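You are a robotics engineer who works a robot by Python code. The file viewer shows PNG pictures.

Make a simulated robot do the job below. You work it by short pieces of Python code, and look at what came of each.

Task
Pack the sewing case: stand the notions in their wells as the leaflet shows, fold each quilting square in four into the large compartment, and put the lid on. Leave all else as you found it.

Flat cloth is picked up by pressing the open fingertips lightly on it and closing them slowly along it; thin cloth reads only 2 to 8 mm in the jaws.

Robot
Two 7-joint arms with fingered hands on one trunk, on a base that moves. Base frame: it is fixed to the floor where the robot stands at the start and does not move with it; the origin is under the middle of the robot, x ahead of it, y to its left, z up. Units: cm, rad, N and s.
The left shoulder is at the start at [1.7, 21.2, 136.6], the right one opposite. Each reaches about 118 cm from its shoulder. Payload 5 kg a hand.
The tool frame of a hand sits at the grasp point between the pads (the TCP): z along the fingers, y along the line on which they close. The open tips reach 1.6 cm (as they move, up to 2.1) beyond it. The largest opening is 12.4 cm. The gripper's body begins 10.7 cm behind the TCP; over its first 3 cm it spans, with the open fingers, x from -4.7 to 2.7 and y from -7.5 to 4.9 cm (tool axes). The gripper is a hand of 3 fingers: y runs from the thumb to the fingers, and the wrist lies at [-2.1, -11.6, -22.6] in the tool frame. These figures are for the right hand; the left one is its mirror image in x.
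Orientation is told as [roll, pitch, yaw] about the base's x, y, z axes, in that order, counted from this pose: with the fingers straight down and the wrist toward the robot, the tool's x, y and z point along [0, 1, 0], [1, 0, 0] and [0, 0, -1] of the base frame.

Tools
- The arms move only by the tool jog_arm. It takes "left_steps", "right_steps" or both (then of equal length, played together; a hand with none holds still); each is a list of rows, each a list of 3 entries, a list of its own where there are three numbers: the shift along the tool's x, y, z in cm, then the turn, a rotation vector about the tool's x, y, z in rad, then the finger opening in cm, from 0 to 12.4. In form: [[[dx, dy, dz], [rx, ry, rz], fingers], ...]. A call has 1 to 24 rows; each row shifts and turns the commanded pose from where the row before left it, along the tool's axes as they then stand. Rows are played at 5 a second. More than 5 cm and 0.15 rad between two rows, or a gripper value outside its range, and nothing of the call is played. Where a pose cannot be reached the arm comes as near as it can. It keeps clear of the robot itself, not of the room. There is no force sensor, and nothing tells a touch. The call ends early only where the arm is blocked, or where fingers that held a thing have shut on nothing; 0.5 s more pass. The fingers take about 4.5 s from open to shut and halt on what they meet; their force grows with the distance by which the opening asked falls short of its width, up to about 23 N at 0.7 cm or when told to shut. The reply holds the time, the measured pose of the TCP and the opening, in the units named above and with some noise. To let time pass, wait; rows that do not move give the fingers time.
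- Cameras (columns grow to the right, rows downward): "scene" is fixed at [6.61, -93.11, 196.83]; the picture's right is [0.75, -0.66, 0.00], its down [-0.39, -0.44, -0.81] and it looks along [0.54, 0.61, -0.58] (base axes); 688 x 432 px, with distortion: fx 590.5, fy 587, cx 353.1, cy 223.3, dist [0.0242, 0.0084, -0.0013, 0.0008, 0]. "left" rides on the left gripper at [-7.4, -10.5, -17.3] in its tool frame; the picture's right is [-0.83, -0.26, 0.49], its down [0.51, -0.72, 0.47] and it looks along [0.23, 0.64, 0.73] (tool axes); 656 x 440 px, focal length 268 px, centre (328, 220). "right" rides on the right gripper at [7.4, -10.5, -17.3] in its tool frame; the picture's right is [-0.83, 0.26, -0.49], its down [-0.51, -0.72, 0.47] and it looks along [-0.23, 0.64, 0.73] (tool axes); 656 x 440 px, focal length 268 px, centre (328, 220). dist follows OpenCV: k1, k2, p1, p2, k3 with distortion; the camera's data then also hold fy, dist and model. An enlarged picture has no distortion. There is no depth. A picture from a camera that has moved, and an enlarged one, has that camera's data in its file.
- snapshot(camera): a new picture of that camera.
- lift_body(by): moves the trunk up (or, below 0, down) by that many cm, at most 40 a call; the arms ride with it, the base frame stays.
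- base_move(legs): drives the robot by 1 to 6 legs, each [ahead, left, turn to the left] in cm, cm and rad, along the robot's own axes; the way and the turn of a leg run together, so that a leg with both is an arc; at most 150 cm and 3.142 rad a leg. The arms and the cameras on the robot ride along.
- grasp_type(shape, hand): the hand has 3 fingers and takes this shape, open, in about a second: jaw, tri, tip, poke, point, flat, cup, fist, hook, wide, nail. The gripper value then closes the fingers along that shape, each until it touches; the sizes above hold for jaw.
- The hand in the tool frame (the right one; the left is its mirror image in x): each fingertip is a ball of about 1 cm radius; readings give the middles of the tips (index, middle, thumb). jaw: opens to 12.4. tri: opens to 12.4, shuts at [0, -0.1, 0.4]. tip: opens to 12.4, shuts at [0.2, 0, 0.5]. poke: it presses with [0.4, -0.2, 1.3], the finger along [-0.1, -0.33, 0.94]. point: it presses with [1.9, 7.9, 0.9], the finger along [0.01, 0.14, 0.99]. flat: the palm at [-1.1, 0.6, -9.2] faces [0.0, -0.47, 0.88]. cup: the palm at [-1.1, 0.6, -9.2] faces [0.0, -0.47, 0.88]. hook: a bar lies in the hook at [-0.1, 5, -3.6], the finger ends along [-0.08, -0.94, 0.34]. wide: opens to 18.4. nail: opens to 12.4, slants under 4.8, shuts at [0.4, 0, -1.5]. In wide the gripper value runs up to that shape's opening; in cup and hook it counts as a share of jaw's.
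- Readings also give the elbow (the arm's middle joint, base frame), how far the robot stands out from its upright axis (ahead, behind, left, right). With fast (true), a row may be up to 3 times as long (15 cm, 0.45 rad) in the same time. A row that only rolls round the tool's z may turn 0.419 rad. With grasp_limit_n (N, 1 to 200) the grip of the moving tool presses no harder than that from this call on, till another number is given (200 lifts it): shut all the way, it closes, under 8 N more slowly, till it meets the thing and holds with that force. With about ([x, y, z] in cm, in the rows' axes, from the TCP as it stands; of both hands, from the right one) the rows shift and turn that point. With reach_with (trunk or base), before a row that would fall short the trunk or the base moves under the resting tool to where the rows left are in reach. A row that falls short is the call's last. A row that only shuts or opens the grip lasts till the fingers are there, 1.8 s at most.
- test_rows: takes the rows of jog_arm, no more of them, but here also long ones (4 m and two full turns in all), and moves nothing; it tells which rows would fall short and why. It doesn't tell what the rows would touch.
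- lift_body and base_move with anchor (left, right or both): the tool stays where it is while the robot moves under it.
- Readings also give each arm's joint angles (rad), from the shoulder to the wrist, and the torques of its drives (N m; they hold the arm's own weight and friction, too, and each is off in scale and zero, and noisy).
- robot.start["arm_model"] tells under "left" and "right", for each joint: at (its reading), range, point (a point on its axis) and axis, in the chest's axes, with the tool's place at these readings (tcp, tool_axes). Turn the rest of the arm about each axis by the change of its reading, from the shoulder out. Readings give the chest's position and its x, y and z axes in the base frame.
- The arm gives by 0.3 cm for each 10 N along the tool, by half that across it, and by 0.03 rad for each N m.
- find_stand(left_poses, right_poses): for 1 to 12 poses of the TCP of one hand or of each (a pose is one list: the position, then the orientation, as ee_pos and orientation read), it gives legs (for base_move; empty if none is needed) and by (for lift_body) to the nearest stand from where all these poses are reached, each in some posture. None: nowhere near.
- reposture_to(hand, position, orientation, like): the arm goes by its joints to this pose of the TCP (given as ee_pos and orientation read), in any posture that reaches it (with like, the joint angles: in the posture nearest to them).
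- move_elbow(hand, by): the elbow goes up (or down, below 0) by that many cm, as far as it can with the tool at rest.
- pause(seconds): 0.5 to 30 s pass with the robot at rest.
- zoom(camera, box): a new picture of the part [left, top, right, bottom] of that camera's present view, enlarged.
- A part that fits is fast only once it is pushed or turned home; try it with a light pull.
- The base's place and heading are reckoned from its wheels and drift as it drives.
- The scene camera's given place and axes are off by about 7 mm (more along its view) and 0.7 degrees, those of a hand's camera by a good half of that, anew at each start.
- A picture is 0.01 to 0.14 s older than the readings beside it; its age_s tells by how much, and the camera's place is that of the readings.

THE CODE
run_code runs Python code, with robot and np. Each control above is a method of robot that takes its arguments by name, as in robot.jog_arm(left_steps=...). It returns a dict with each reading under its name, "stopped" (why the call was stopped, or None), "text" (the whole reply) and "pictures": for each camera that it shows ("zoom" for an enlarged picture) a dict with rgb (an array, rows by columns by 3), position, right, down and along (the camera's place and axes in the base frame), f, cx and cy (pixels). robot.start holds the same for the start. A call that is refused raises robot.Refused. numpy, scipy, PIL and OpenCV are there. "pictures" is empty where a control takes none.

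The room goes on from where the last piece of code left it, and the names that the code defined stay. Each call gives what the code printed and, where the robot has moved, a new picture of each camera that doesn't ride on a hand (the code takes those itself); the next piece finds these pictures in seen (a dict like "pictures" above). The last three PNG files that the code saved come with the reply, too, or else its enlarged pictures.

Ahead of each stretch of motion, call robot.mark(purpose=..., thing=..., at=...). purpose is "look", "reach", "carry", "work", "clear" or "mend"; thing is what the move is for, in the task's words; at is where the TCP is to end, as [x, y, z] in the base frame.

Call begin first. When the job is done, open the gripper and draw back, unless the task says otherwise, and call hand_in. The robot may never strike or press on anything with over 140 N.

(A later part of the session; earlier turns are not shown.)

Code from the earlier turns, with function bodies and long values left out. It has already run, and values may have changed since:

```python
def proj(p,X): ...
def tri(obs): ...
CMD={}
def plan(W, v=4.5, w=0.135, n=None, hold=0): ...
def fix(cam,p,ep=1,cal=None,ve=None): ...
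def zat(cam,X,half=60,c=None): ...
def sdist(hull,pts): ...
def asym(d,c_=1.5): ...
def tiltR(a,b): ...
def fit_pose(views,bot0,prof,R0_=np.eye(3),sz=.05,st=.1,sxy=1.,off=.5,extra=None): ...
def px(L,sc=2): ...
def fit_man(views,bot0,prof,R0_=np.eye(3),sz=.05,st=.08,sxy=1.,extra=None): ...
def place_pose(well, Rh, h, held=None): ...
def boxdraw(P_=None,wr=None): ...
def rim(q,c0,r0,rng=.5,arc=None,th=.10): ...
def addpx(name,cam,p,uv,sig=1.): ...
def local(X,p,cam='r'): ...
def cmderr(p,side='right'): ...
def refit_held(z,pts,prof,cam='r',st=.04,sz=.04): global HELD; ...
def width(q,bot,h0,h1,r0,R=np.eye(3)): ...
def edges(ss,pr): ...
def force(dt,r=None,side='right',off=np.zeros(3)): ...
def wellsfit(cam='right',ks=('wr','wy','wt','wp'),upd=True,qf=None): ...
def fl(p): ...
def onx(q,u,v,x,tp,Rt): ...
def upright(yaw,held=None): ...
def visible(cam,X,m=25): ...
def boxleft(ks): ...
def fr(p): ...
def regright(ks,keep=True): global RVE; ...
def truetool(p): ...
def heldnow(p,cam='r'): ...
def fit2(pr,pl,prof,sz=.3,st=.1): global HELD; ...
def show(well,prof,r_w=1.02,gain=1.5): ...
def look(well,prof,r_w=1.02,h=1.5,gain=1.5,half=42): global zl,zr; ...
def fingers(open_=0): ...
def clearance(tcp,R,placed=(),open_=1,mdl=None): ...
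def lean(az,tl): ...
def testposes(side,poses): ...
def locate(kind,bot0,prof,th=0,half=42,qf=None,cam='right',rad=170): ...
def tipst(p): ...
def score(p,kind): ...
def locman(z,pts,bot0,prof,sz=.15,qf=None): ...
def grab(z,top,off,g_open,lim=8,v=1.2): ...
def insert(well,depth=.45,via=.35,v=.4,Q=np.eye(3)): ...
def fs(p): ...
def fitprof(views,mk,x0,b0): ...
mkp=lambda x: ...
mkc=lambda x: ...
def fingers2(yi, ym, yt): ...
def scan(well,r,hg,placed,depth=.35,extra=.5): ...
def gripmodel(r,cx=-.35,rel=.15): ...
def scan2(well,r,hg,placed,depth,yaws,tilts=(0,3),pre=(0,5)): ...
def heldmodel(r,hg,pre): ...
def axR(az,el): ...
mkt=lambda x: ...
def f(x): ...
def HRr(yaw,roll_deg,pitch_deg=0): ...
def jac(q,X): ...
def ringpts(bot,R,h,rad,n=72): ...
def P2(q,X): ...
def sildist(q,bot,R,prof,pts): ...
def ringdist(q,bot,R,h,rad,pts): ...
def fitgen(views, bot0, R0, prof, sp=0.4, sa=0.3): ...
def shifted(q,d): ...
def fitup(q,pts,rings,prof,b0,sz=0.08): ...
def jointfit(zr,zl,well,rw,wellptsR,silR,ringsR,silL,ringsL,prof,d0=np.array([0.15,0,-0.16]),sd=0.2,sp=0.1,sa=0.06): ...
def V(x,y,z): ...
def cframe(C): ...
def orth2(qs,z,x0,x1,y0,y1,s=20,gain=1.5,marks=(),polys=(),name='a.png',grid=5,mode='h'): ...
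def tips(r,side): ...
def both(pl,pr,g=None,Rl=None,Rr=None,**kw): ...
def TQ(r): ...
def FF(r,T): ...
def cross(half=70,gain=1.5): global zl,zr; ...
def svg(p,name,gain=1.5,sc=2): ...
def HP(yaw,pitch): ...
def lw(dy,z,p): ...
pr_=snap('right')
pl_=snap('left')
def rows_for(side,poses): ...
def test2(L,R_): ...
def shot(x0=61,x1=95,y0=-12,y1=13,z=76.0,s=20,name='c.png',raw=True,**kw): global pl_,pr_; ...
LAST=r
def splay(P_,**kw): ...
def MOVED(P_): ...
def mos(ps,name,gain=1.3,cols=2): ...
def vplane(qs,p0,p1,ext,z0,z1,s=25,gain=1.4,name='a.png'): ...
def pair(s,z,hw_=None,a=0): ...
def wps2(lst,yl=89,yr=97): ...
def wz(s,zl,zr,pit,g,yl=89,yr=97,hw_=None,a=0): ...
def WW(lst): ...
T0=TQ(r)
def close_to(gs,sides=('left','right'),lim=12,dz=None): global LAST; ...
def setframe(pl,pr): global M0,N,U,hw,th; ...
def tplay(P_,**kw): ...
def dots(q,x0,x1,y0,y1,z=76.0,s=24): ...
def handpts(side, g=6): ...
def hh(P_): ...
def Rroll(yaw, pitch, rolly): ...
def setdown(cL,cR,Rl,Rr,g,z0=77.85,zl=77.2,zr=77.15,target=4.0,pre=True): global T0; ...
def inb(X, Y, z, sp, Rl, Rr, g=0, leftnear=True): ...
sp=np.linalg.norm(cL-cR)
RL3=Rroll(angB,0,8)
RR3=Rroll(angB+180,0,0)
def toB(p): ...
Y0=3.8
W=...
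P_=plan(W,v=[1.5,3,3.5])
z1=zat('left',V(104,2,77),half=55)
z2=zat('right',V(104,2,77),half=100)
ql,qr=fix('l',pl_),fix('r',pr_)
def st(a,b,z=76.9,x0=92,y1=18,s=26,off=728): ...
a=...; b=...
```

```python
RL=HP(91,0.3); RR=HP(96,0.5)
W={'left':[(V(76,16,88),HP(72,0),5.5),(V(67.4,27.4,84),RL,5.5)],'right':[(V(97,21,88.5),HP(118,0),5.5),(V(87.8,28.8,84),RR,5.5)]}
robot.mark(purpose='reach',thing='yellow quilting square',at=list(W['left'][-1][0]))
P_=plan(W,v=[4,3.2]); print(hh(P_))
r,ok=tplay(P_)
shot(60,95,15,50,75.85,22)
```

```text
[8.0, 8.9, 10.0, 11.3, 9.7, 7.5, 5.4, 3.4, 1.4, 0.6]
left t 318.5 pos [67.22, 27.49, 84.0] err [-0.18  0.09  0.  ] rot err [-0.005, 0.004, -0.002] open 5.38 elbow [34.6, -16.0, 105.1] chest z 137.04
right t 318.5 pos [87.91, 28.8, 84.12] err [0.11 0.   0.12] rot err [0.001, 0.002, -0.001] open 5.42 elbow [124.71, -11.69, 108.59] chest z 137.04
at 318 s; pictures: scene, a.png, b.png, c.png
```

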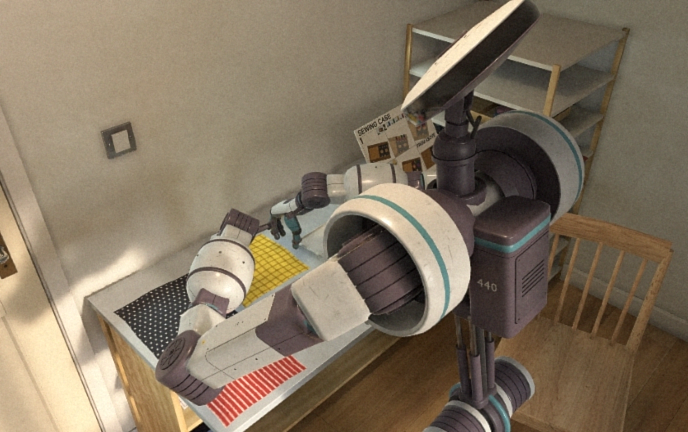

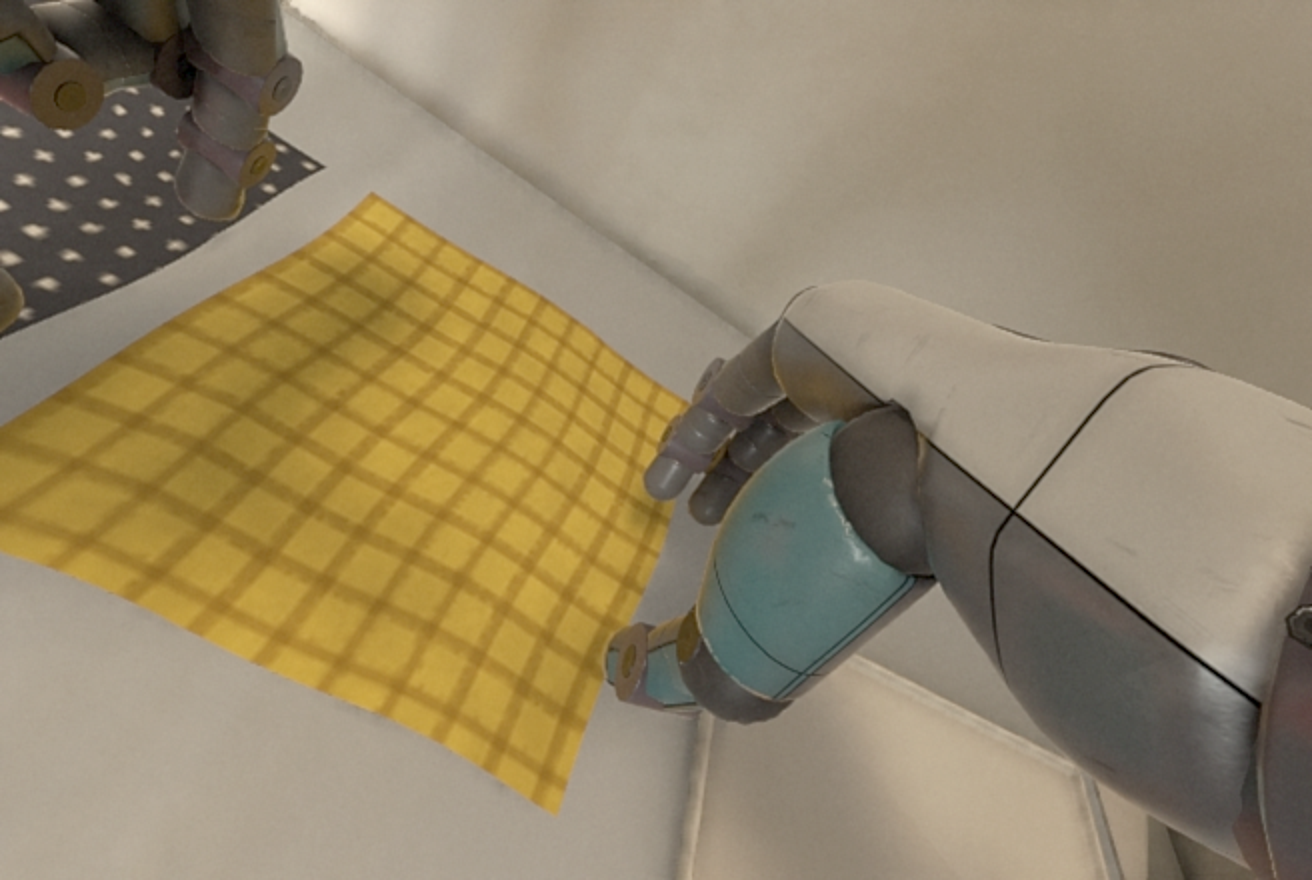

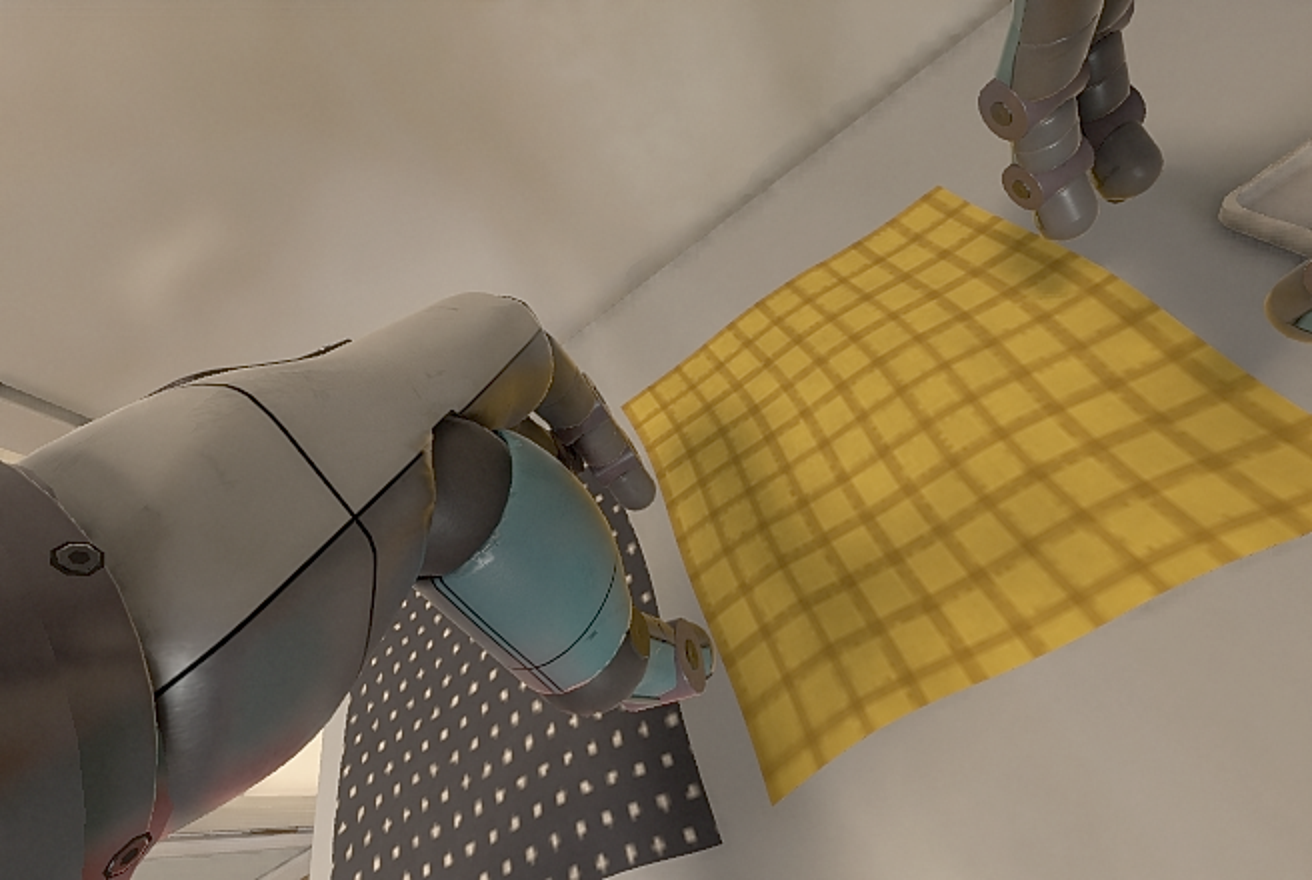

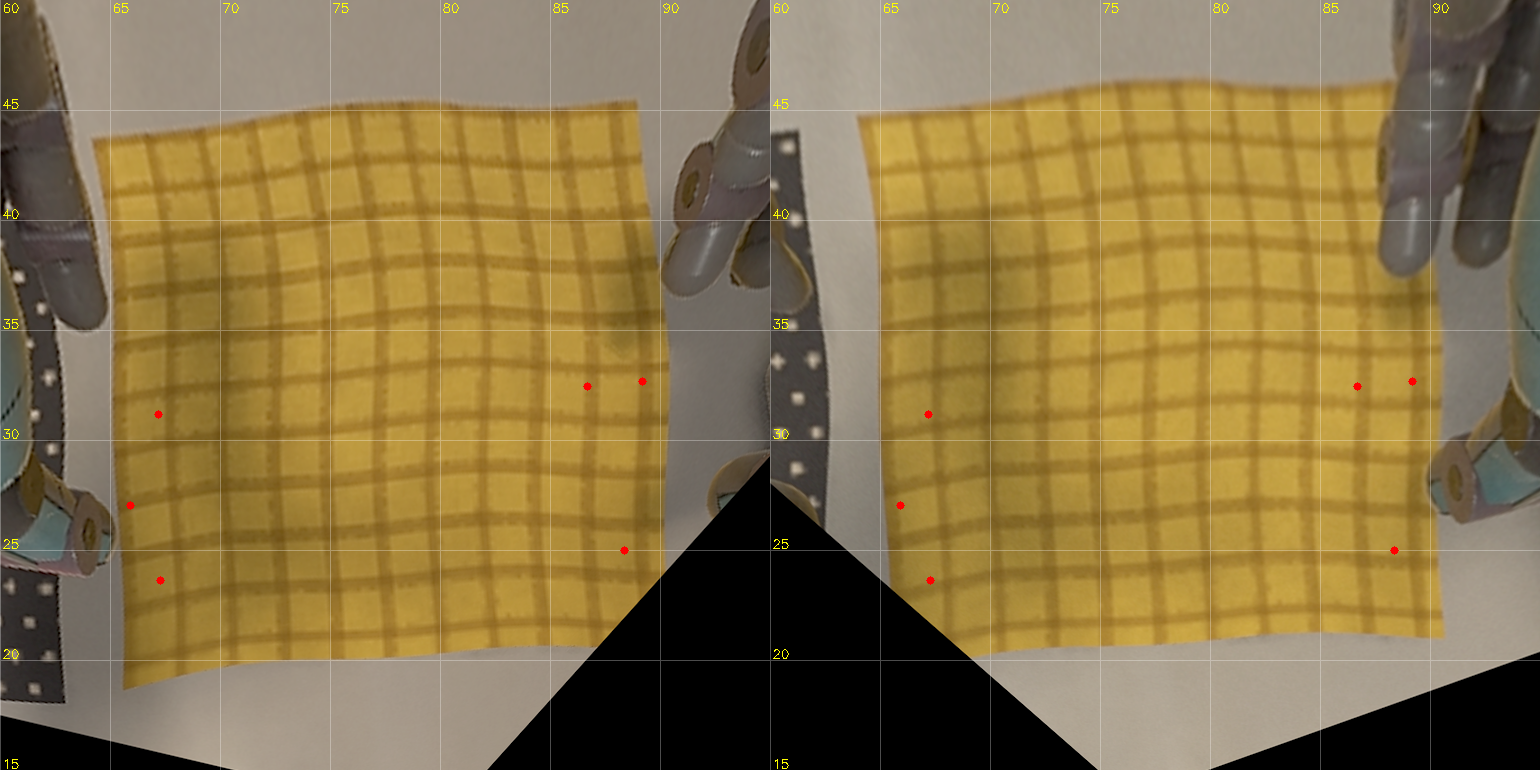

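```python
pL=V(67.3,31.5,0); pR=V(87.9,33.6,0)
def approach(cL,cR,Rl,Rr,g,z1=79.2,z0=77.8):
    return splay(plan({'left':[(cL+V(0,0,z1),Rl,g),(cL+V(0,0,z0),Rl,g)],'right':[(cR+V(0,0,z1),Rr,g),(cR+V(0,0,z0),Rr,g)]},v=[2.0,0.7]))
robot.mark(purpose='reach',thing='yellow quilting square',at=list(pL+V(0,0,77.2)))
r,ok=approach(pL,pR,RL,RR,5.5)
r,F=setdown(pL,pR,RL,RR,5.5,zl=77.1,zr=77.15,pre=False)
shot(60,95,15,50,75.85,22,raw=False)
```

```text
left t 320.2 pos [67.09, 31.6, 77.73] err [-0.21  0.1  -0.07] rot err [-0.002, 0.004, -0.002] open 5.38 elbow [37.79, -14.6, 104.21] chest z 137.0
right t 320.2 pos [88.07, 33.65, 77.87] err [0.17 0.05 0.07] rot err [0.003, 0.002, 0.001] open 5.42 elbow [121.09, -10.19, 107.2] chest z 137.0
left t 321.1 pos [67.13, 31.54, 77.22] err [-0.17  0.04  0.12] rot err [-0.003, 0.004, -0.002] open 5.4 elbow [38.0, -14.7, 104.11] chest z 137.02
right t 321.1 pos [88.05, 33.61, 77.41] err [0.15 0.01 0.26] rot err [0.001, 0.002, -0.001] open 5.45 elbow [120.91, -10.19, 107.0] chest z 137.02
{'left': array([-0.6,  1. ,  3. ]), 'right': array([ 0.7, -0.5,  5.6])}
[[-0.04, 3.71, 0.55], [1.3, -0.37, -5.71], [0.01, -3.84, 0.43]] [[0.82, 3.75, 0.52], [-1.67, 3.71, 0.49], [-0.04, -3.81, 0.39]]
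at 321 s; pictures: scene, c.png
```

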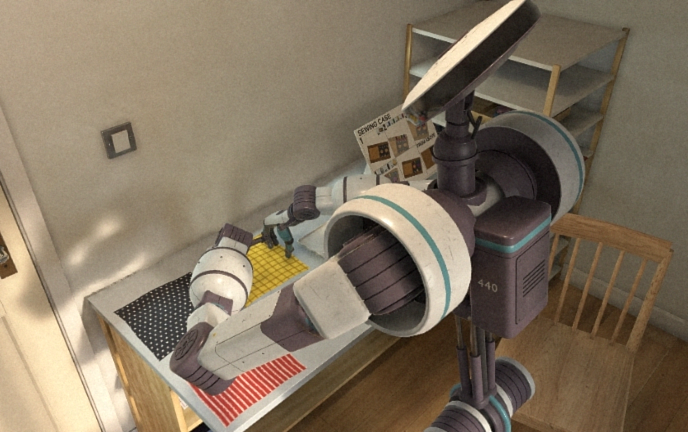

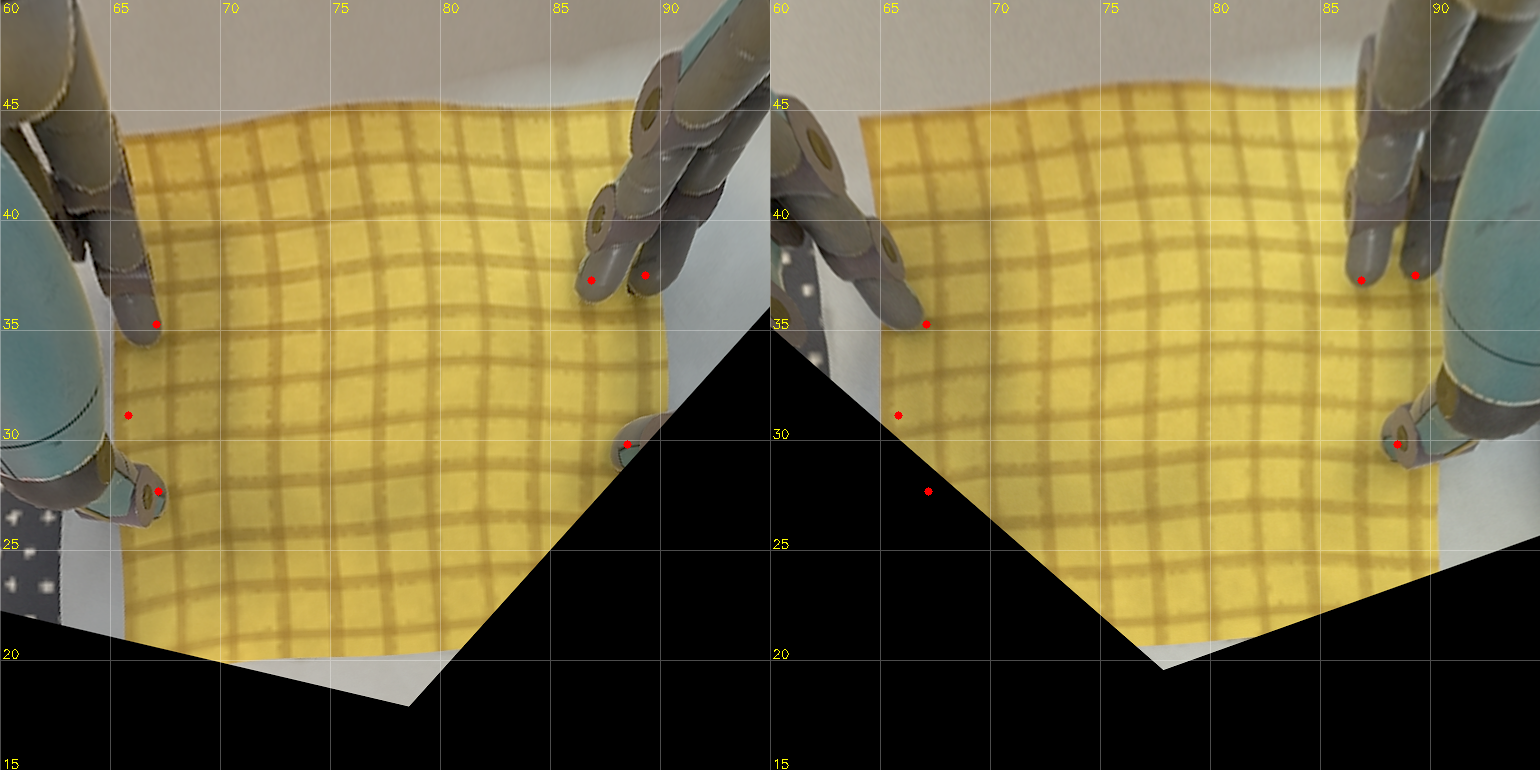

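```python
robot.mark(purpose='work',thing='yellow quilting square',at=list(pL+V(0,0,77.2)))
gs=np.arange(5.15,2.4,-0.33); n=len(gs)
r=close_to(gs,dz={'left':[0.06]+[0.0]*(n-1),'right':[0]*n}); print(FF(r,T0))
shot(60,95,15,50,75.85,22)
```

```text
left t 324.0 open 1.98 [[-0.31, 1.2, 0.34], [1.29, -0.39, -6.99], [-0.09, -1.23, 0.14]] [67.1, 31.54, 77.06] None
right t 324.0 open 2.55 [[0.79, 2.19, 0.53], [-1.65, 2.24, 0.46], [0.02, -2.18, 0.34]] [88.03, 33.67, 77.39] None
{'left': array([0.2, 1.2, 0.1]), 'right': array([ 0.8, -0.8,  4.1])}
at 324 s; pictures: scene, a.png, b.png, c.png
```

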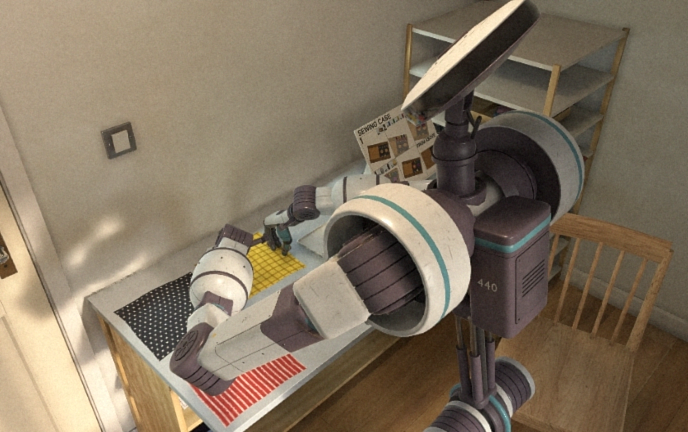

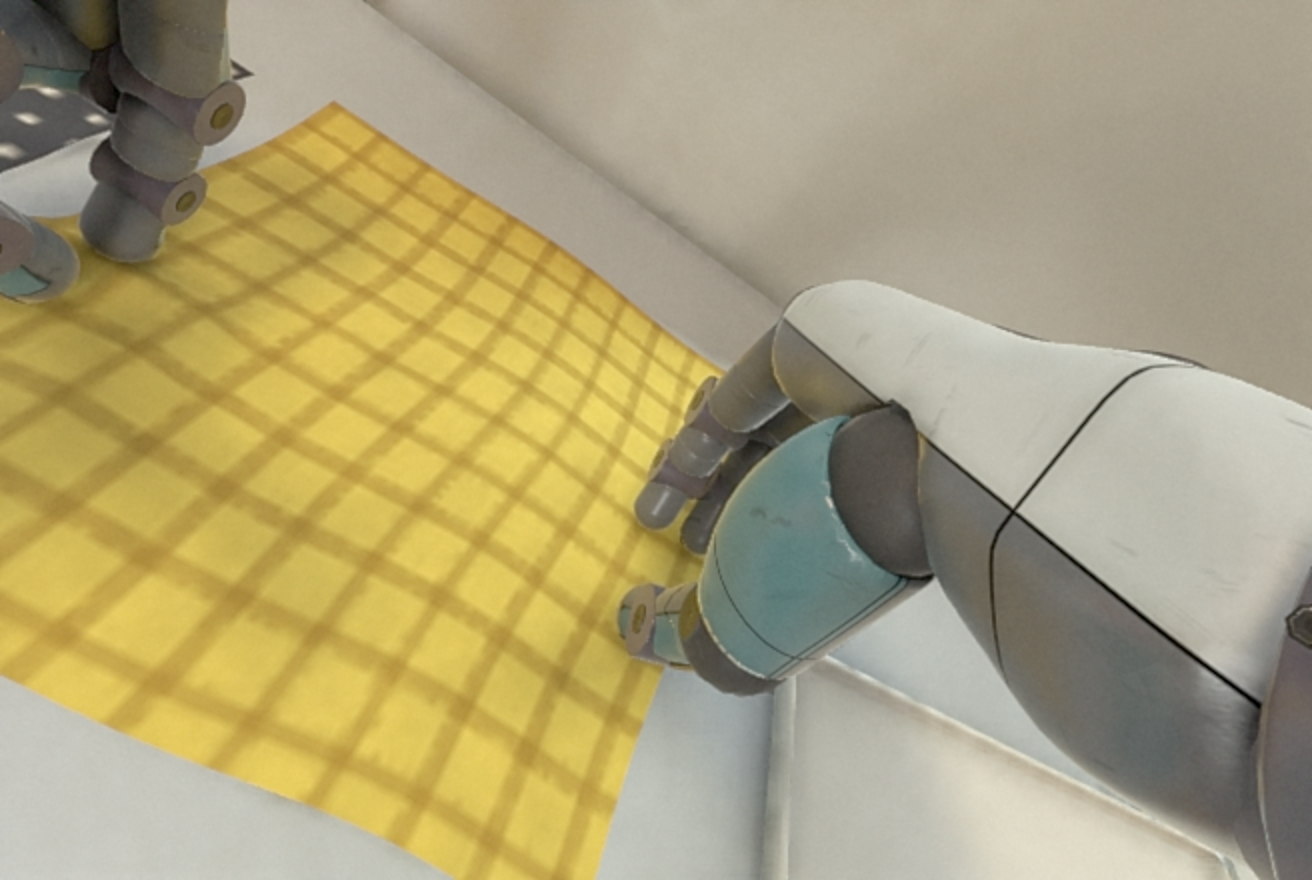

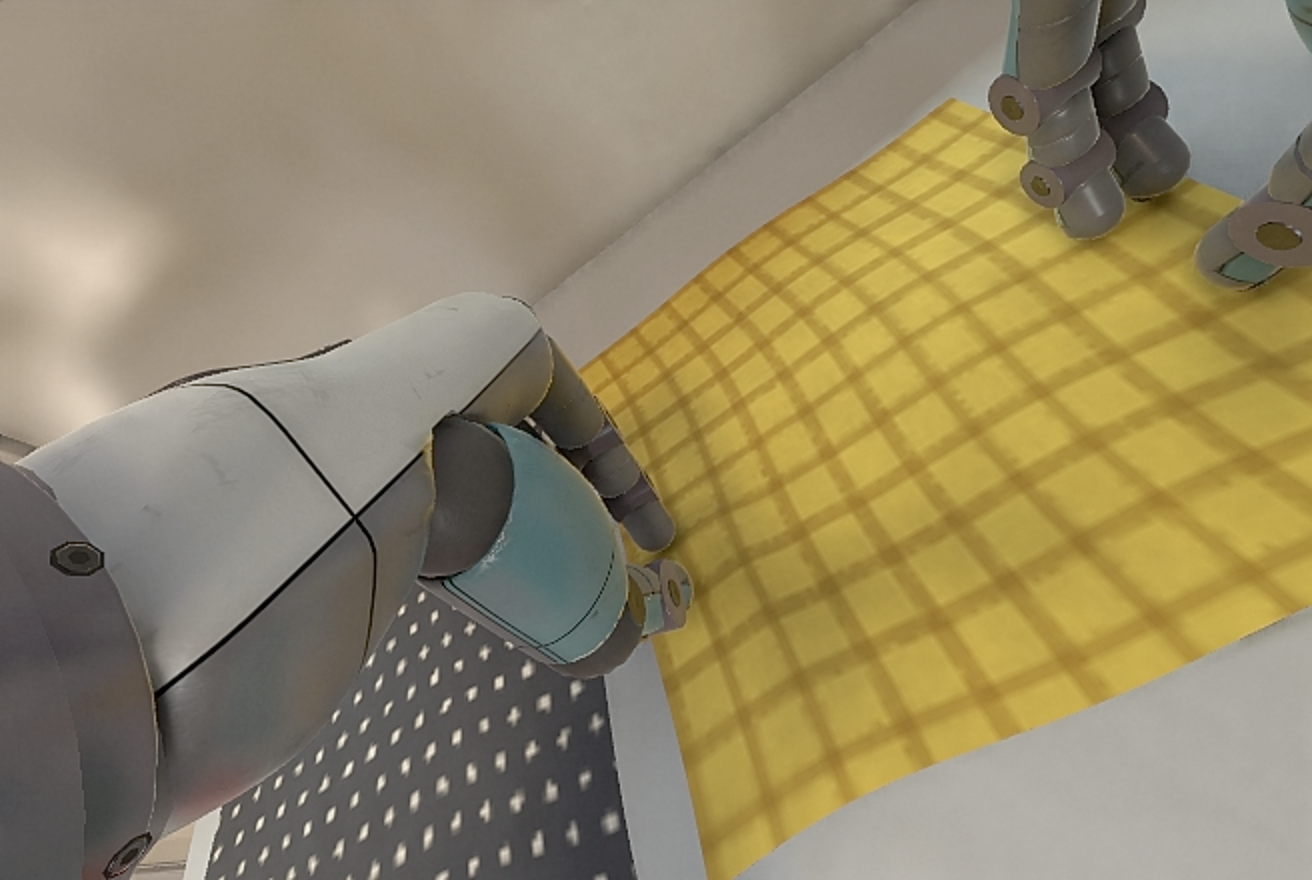

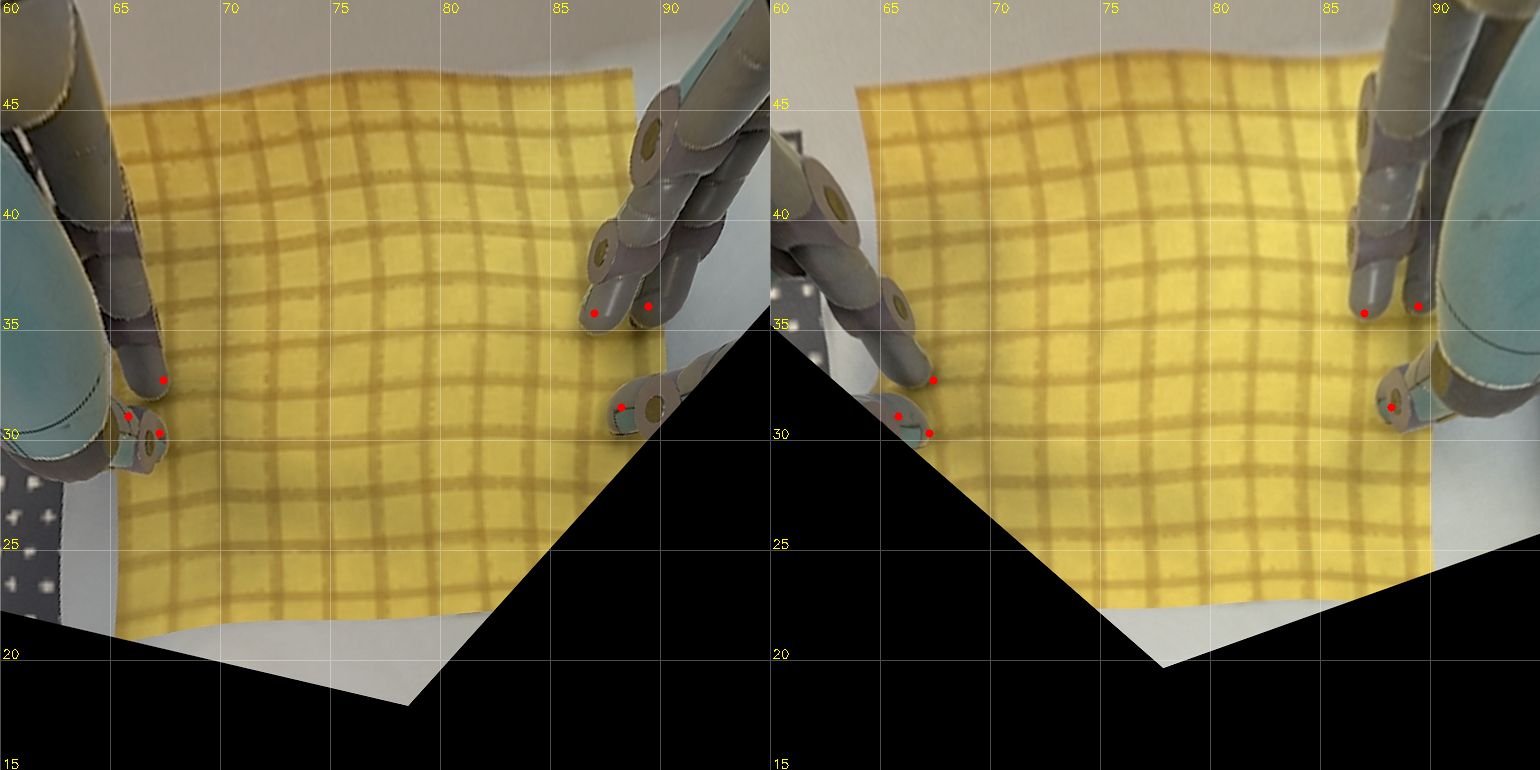

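```python
z3=zat('right',V(67.2,31.6,76.3),half=36); z4=zat('left',V(88,33.6,76.3),half=36)
z5=zat('left',V(67.2,31.6,76.3),half=36); z6=zat('right',V(88,33.6,76.3),half=36)
mos([z3,z4,z5,z6],'b.png',1.0)
r=LAST
for s_ in ('left','right'):
    dt=np.array(r[s_+'_joint torques'])-T0[s_]; print(s_,np.round(dt,2))
    for yy in (-2.2,0,2.2):
        f_,res=force(dt,r,s_,off=V(0,yy,1.4)); print('  ',yy,np.round(f_,1),res)
```

```text
left [-0.8   0.47 -0.51  0.12  0.15 -0.18  0.02]
   -2.2 [0.1 1.1 0.1] [0.3]
   0 [0.2 1.1 0.1] [0.29]
   2.2 [0.2 1.1 0.1] [0.28]
right [-2.25 -0.99 -1.64 -1.29  0.24 -0.15 -0.06]
   -2.2 [ 0.7 -0.4  4. ] [0.78]
   0 [ 0.8 -0.8  4.1] [0.61]
   2.2 [ 0.8 -1.1  4.2] [0.47]
at 324 s; pictures: b.png
```

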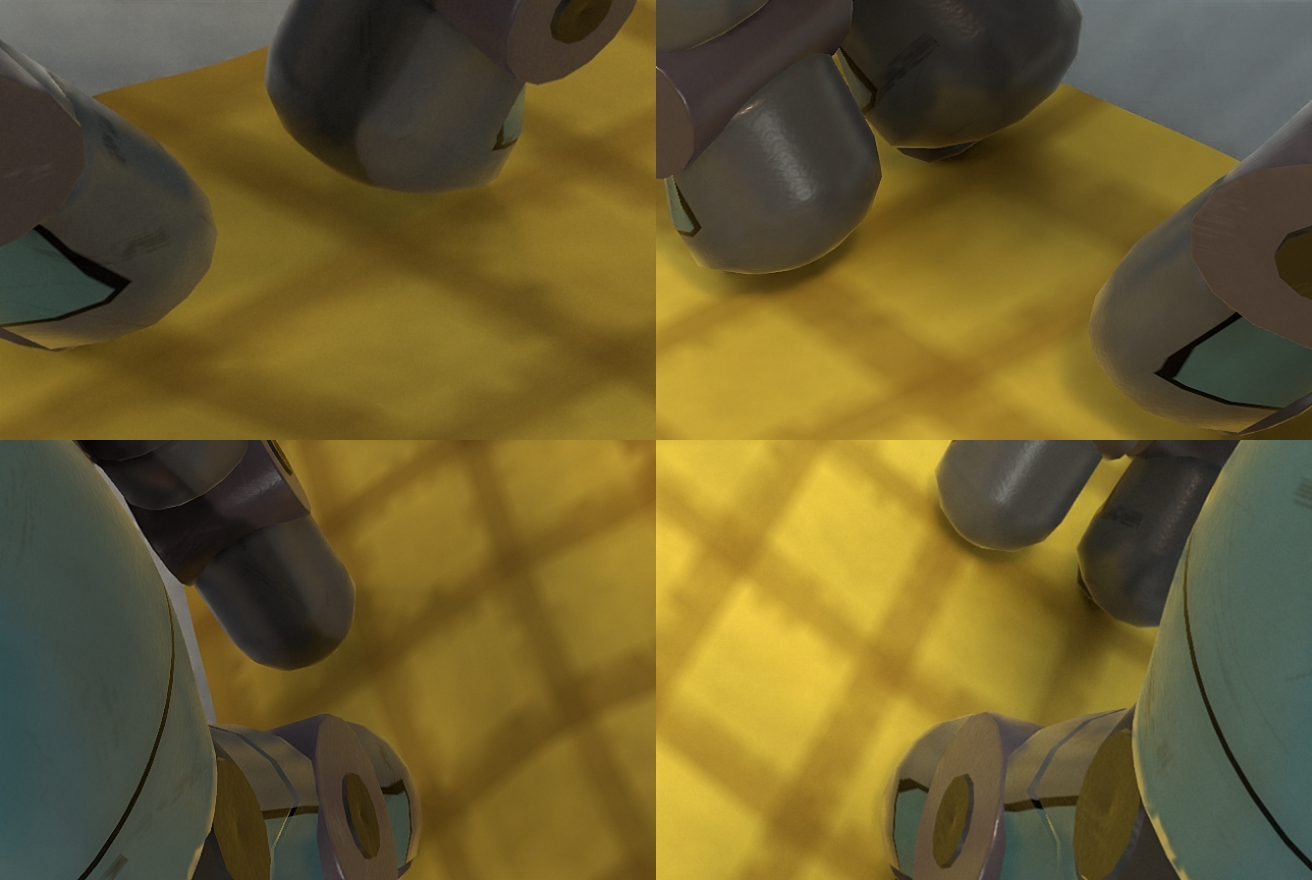

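```python
pL=V(67.2,33.1,0); pR=V(87.7,35.05,0)
RL=HP(91,-1.7); RR=HP(96,-1.7)
robot.mark(purpose='mend',thing='yellow quilting square',at=list(pL+V(0,0,77.2)))
l0,r0=CMD['left'][0],CMD['right'][0]
r,ok=splay(plan({'left':[(l0+V(0,0,0.9),CMD['left'][1],2.5),(pL+V(0,0,78.0),RL,5.5),(pL+V(0,0,77.75),RL,5.5)],'right':[(r0+V(0,0,0.9),CMD['right'][1],2.5),(pR+V(0,0,78.0),RR,5.5),(pR+V(0,0,77.75),RR,5.5)]},v=[0.6,0.35,0.25]))
print(r['left_fingertips'],r['right_fingertips'])
r,F=setdown(pL,pR,RL,RR,5.5,zl=77.0,zr=77.12,pre=False)
shot(60,95,15,50,75.85,22,raw=False)
```

```text
left t 326.9 pos [67.01, 33.19, 77.72] err [-0.19  0.09 -0.03] rot err [-0.0, 0.007, 0.009] open 5.3 elbow [39.09, -13.31, 104.8] chest z 136.99
right t 326.9 pos [87.85, 35.09, 77.9] err [0.15 0.04 0.15] rot err [0.002, 0.0, -0.002] open 5.38 elbow [119.6, -8.81, 107.51] chest z 136.99
[[0.0, 3.67, 0.54], [1.3, -0.43, -5.62], [-0.04, -3.83, 0.4]] [[0.9, 3.7, 0.46], [-1.61, 3.73, 0.5], [0.02, -3.88, 0.32]]
left t 327.9 pos [67.04, 33.16, 77.28] err [-0.16  0.06  0.28] rot err [0.005, 0.003, 0.007] open 5.38 elbow [39.31, -13.42, 104.61] chest z 137.02
right t 327.9 pos [87.84, 35.06, 77.41] err [0.14 0.01 0.29] rot err [0.009, 0.001, -0.002] open 5.4 elbow [119.41, -8.91, 107.3] chest z 137.02
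{'left': array([-0.4,  2.2,  5.8]), 'right': array([0.3, 0.4, 5.6])}
[[0.0, 3.67, 0.54], [1.3, -0.43, -5.62], [-0.04, -3.83, 0.4]] [[0.9, 3.7, 0.46], [-1.61, 3.73, 0.5], [0.02, -3.88, 0.32]]
at 328 s; pictures: scene, c.png
```

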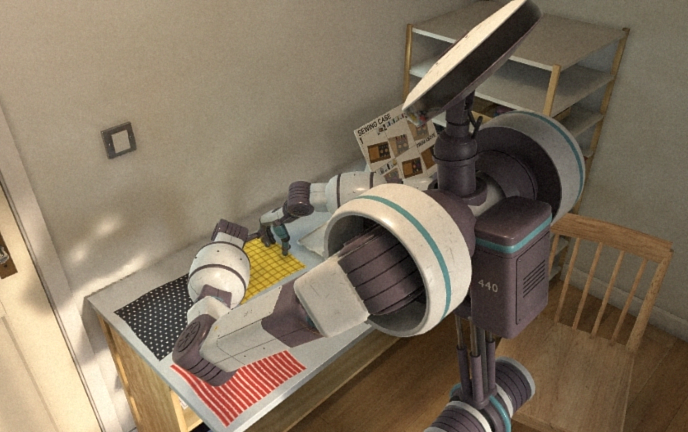

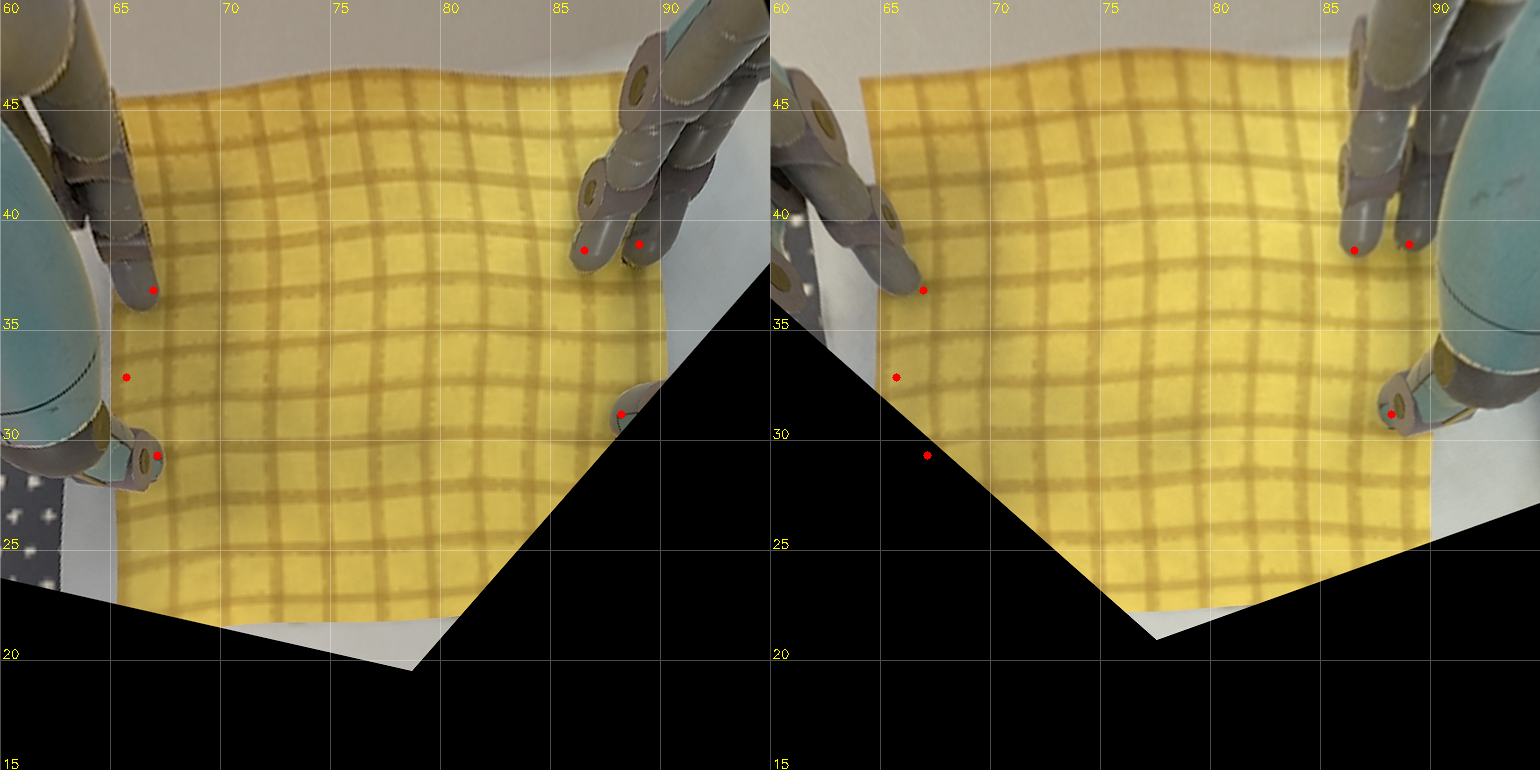

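```python
RL=HP(91,-0.4); RR=HP(96,-0.7)
robot.mark(purpose='work',thing='yellow quilting square',at=list(pL+V(0,0,77.2)))
r,ok=splay(plan({'left':[(pL+V(0,0,76.85),RL,5.5)],'right':[(pR+V(0,0,76.97),RR,5.5)]},n=1))
print(FF(r,T0)); print(r['left_fingertips'],r['right_fingertips'])
r=close_to([5.17,4.84,4.5,4.17]); print(FF(r,T0))
shot(60,95,15,50,75.85,22)
```

```text
left t 328.5 pos [67.03, 33.15, 77.2] err [-0.17  0.05  0.35] rot err [0.005, 0.002, 0.007] open 5.38 elbow [39.1, -13.78, 104.3] chest z 137.0
right t 328.5 pos [87.85, 35.04, 77.32] err [ 0.15 -0.01  0.35] rot err [0.01, 0.001, -0.004] open 5.42 elbow [119.6, -9.3, 107.1] chest z 137.0
{'left': array([0.2, 2.3, 5.9]), 'right': array([0.2, 2.4, 5.3])}
[[0.0, 3.67, 0.54], [1.3, -0.43, -5.62], [-0.04, -3.83, 0.4]] [[0.9, 3.7, 0.46], [-1.61, 3.73, 0.5], [0.02, -3.88, 0.32]]
left t 330.0 open 3.88 [[-0.12, 2.72, 0.42], [1.32, -0.41, -5.97], [-0.03, -2.94, 0.23]] [67.03, 33.11, 77.2] None
right t 330.0 open 3.75 [[0.85, 2.77, 0.37], [-1.6, 2.87, 0.51], [0.04, -2.62, 0.25]] [87.82, 35.04, 77.29] None
{'left': array([0.1, 0.5, 4.5]), 'right': array([-0.1,  2.4,  3.4])}
at 330 s; pictures: scene, a.png, b.png, c.png
```

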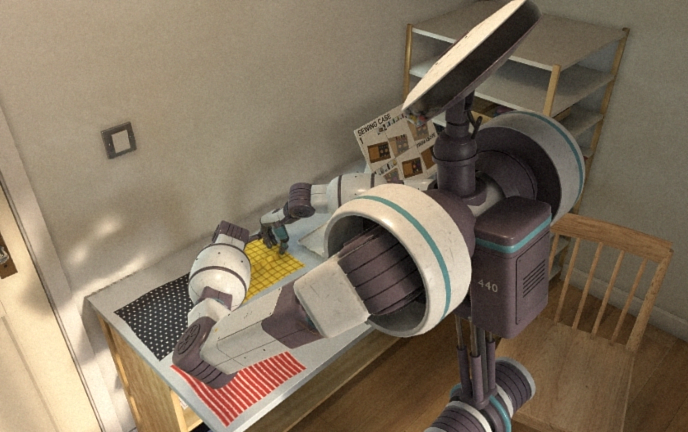

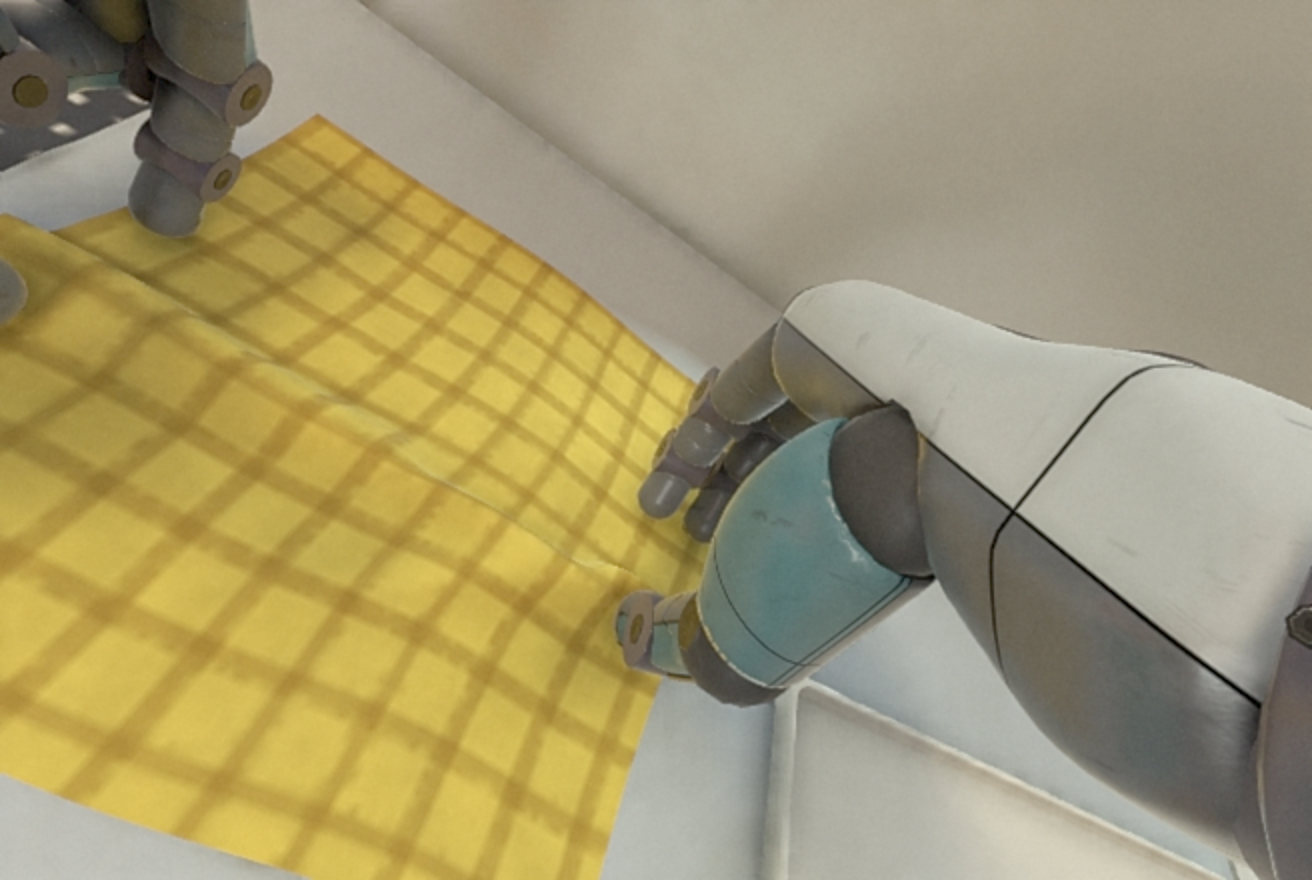

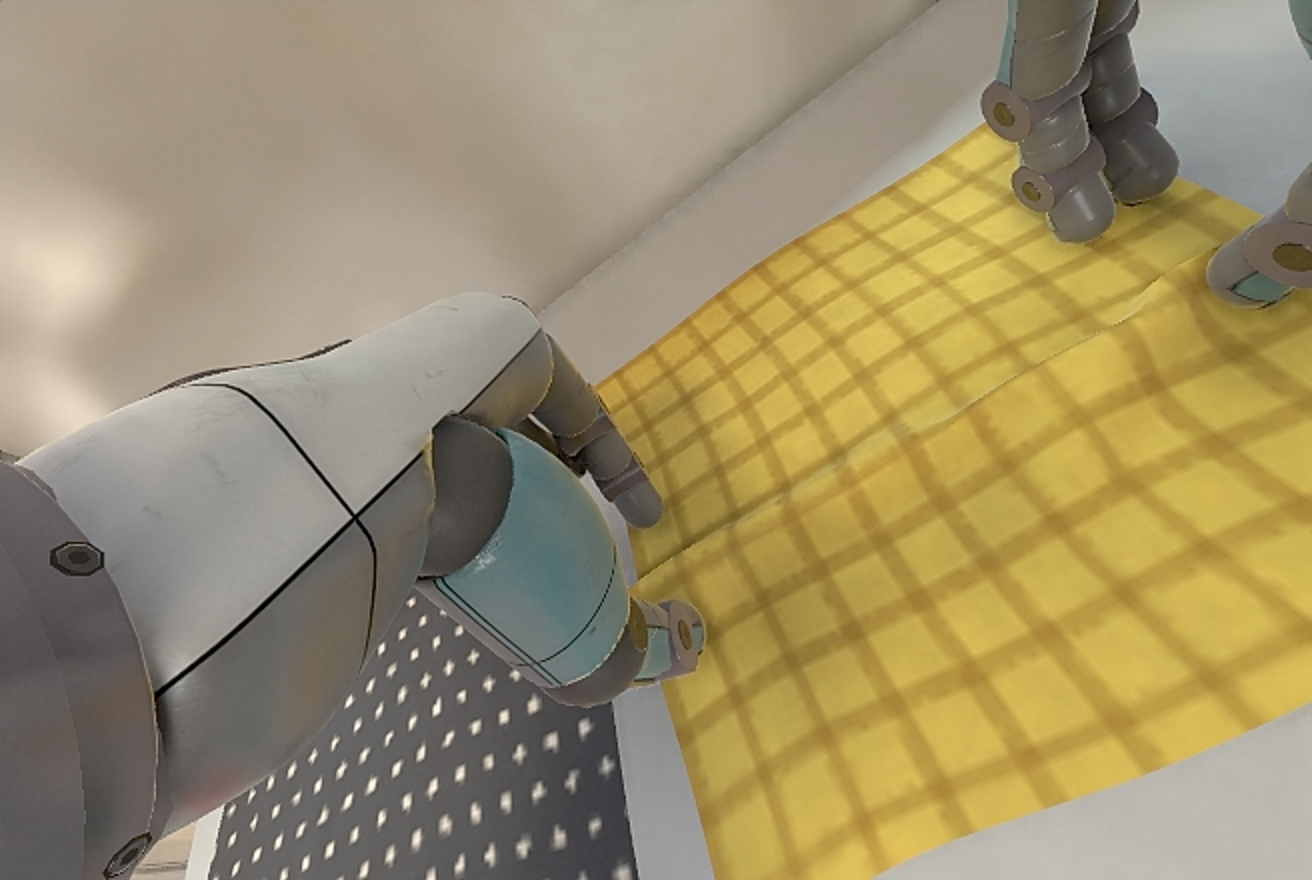

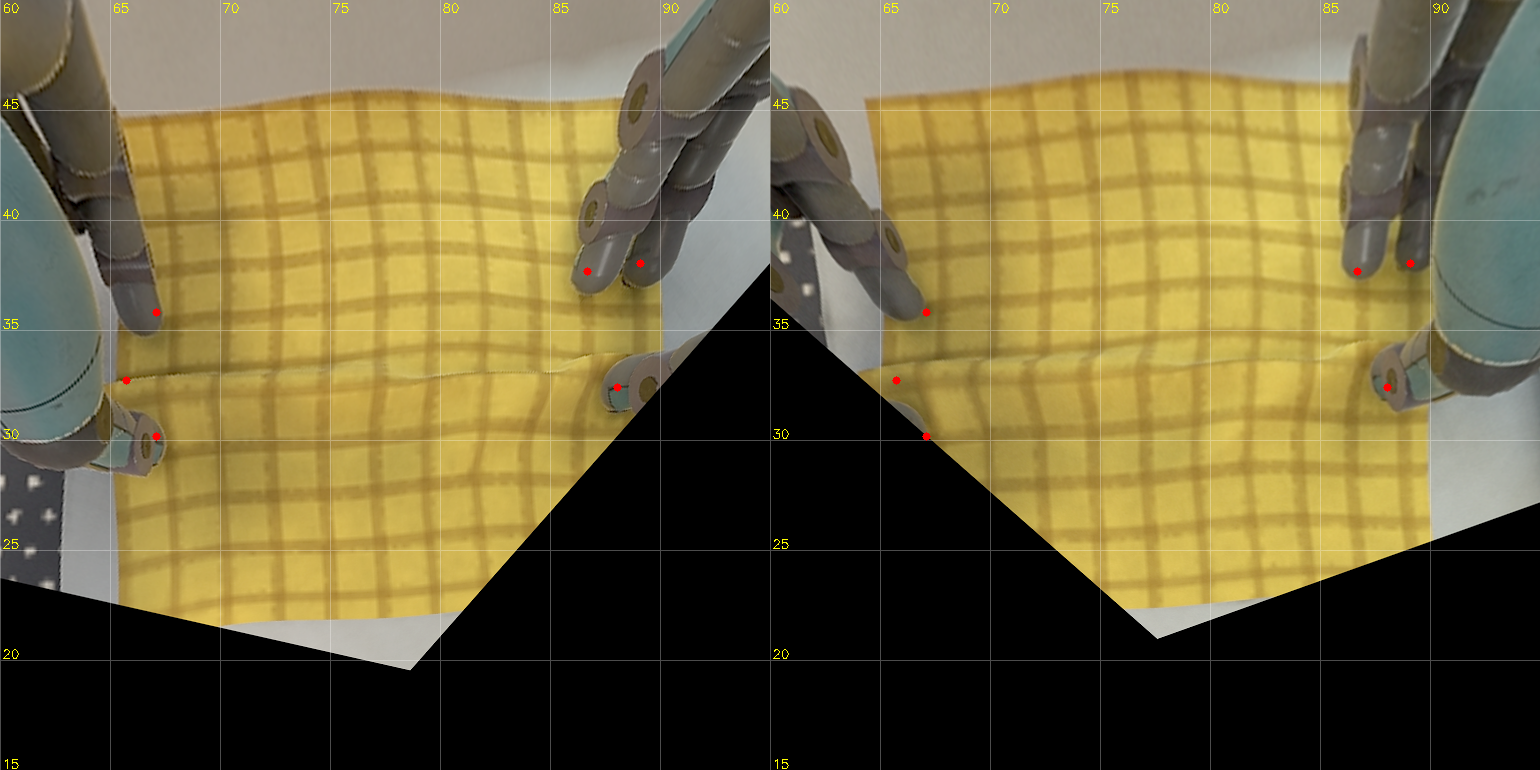

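```python
RL=HP(91,0.4); RR=HP(96,0.2)
robot.mark(purpose='work',thing='yellow quilting square',at=list(pL+V(0,0,77.2)))
r,ok=splay(plan({'left':[(pL+V(0,0,76.8),RL,4.17)],'right':[(pR+V(0,0,76.92),RR,4.17)]},n=1))
r=close_to([3.8,3.45,3.1,2.75,2.4]); print(FF(r,T0))
shot(60,95,15,50,75.85,22)
```

```text
left t 330.7 pos [67.04, 33.18, 77.24] err [-0.16  0.08  0.44] rot err [-0.005, 0.002, 0.007] open 4.5 elbow [39.1, -13.78, 104.3] chest z 137.0
right t 330.7 pos [87.81, 35.08, 77.35] err [0.11 0.03 0.43] rot err [-0.0, -0.0, -0.002] open 3.58 elbow [119.6, -9.31, 107.01] chest z 137.0
left t 332.3 open 3.55 [[-0.11, 2.63, 0.66], [1.26, -0.45, -5.71], [-0.01, -3.56, 0.34]] [67.0, 33.35, 77.32] stopped in row 2 (left hand): the held thing left the tool; the commanded pose is now the measured one
right t 332.3 open 2.65 [[0.8, 1.96, 0.4], [-1.51, 2.24, 0.39], [0.05, -1.87, 0.19]] [87.8, 35.14, 77.27] stopped in row 2 (left hand): the held thing left the tool; the commanded pose is now the measured one
{'left': array([0.2, 0. , 0.1]), 'right': array([-0.1,  1.3,  2.8])}
at 332 s; pictures: scene, a.png, b.png, c.png
```

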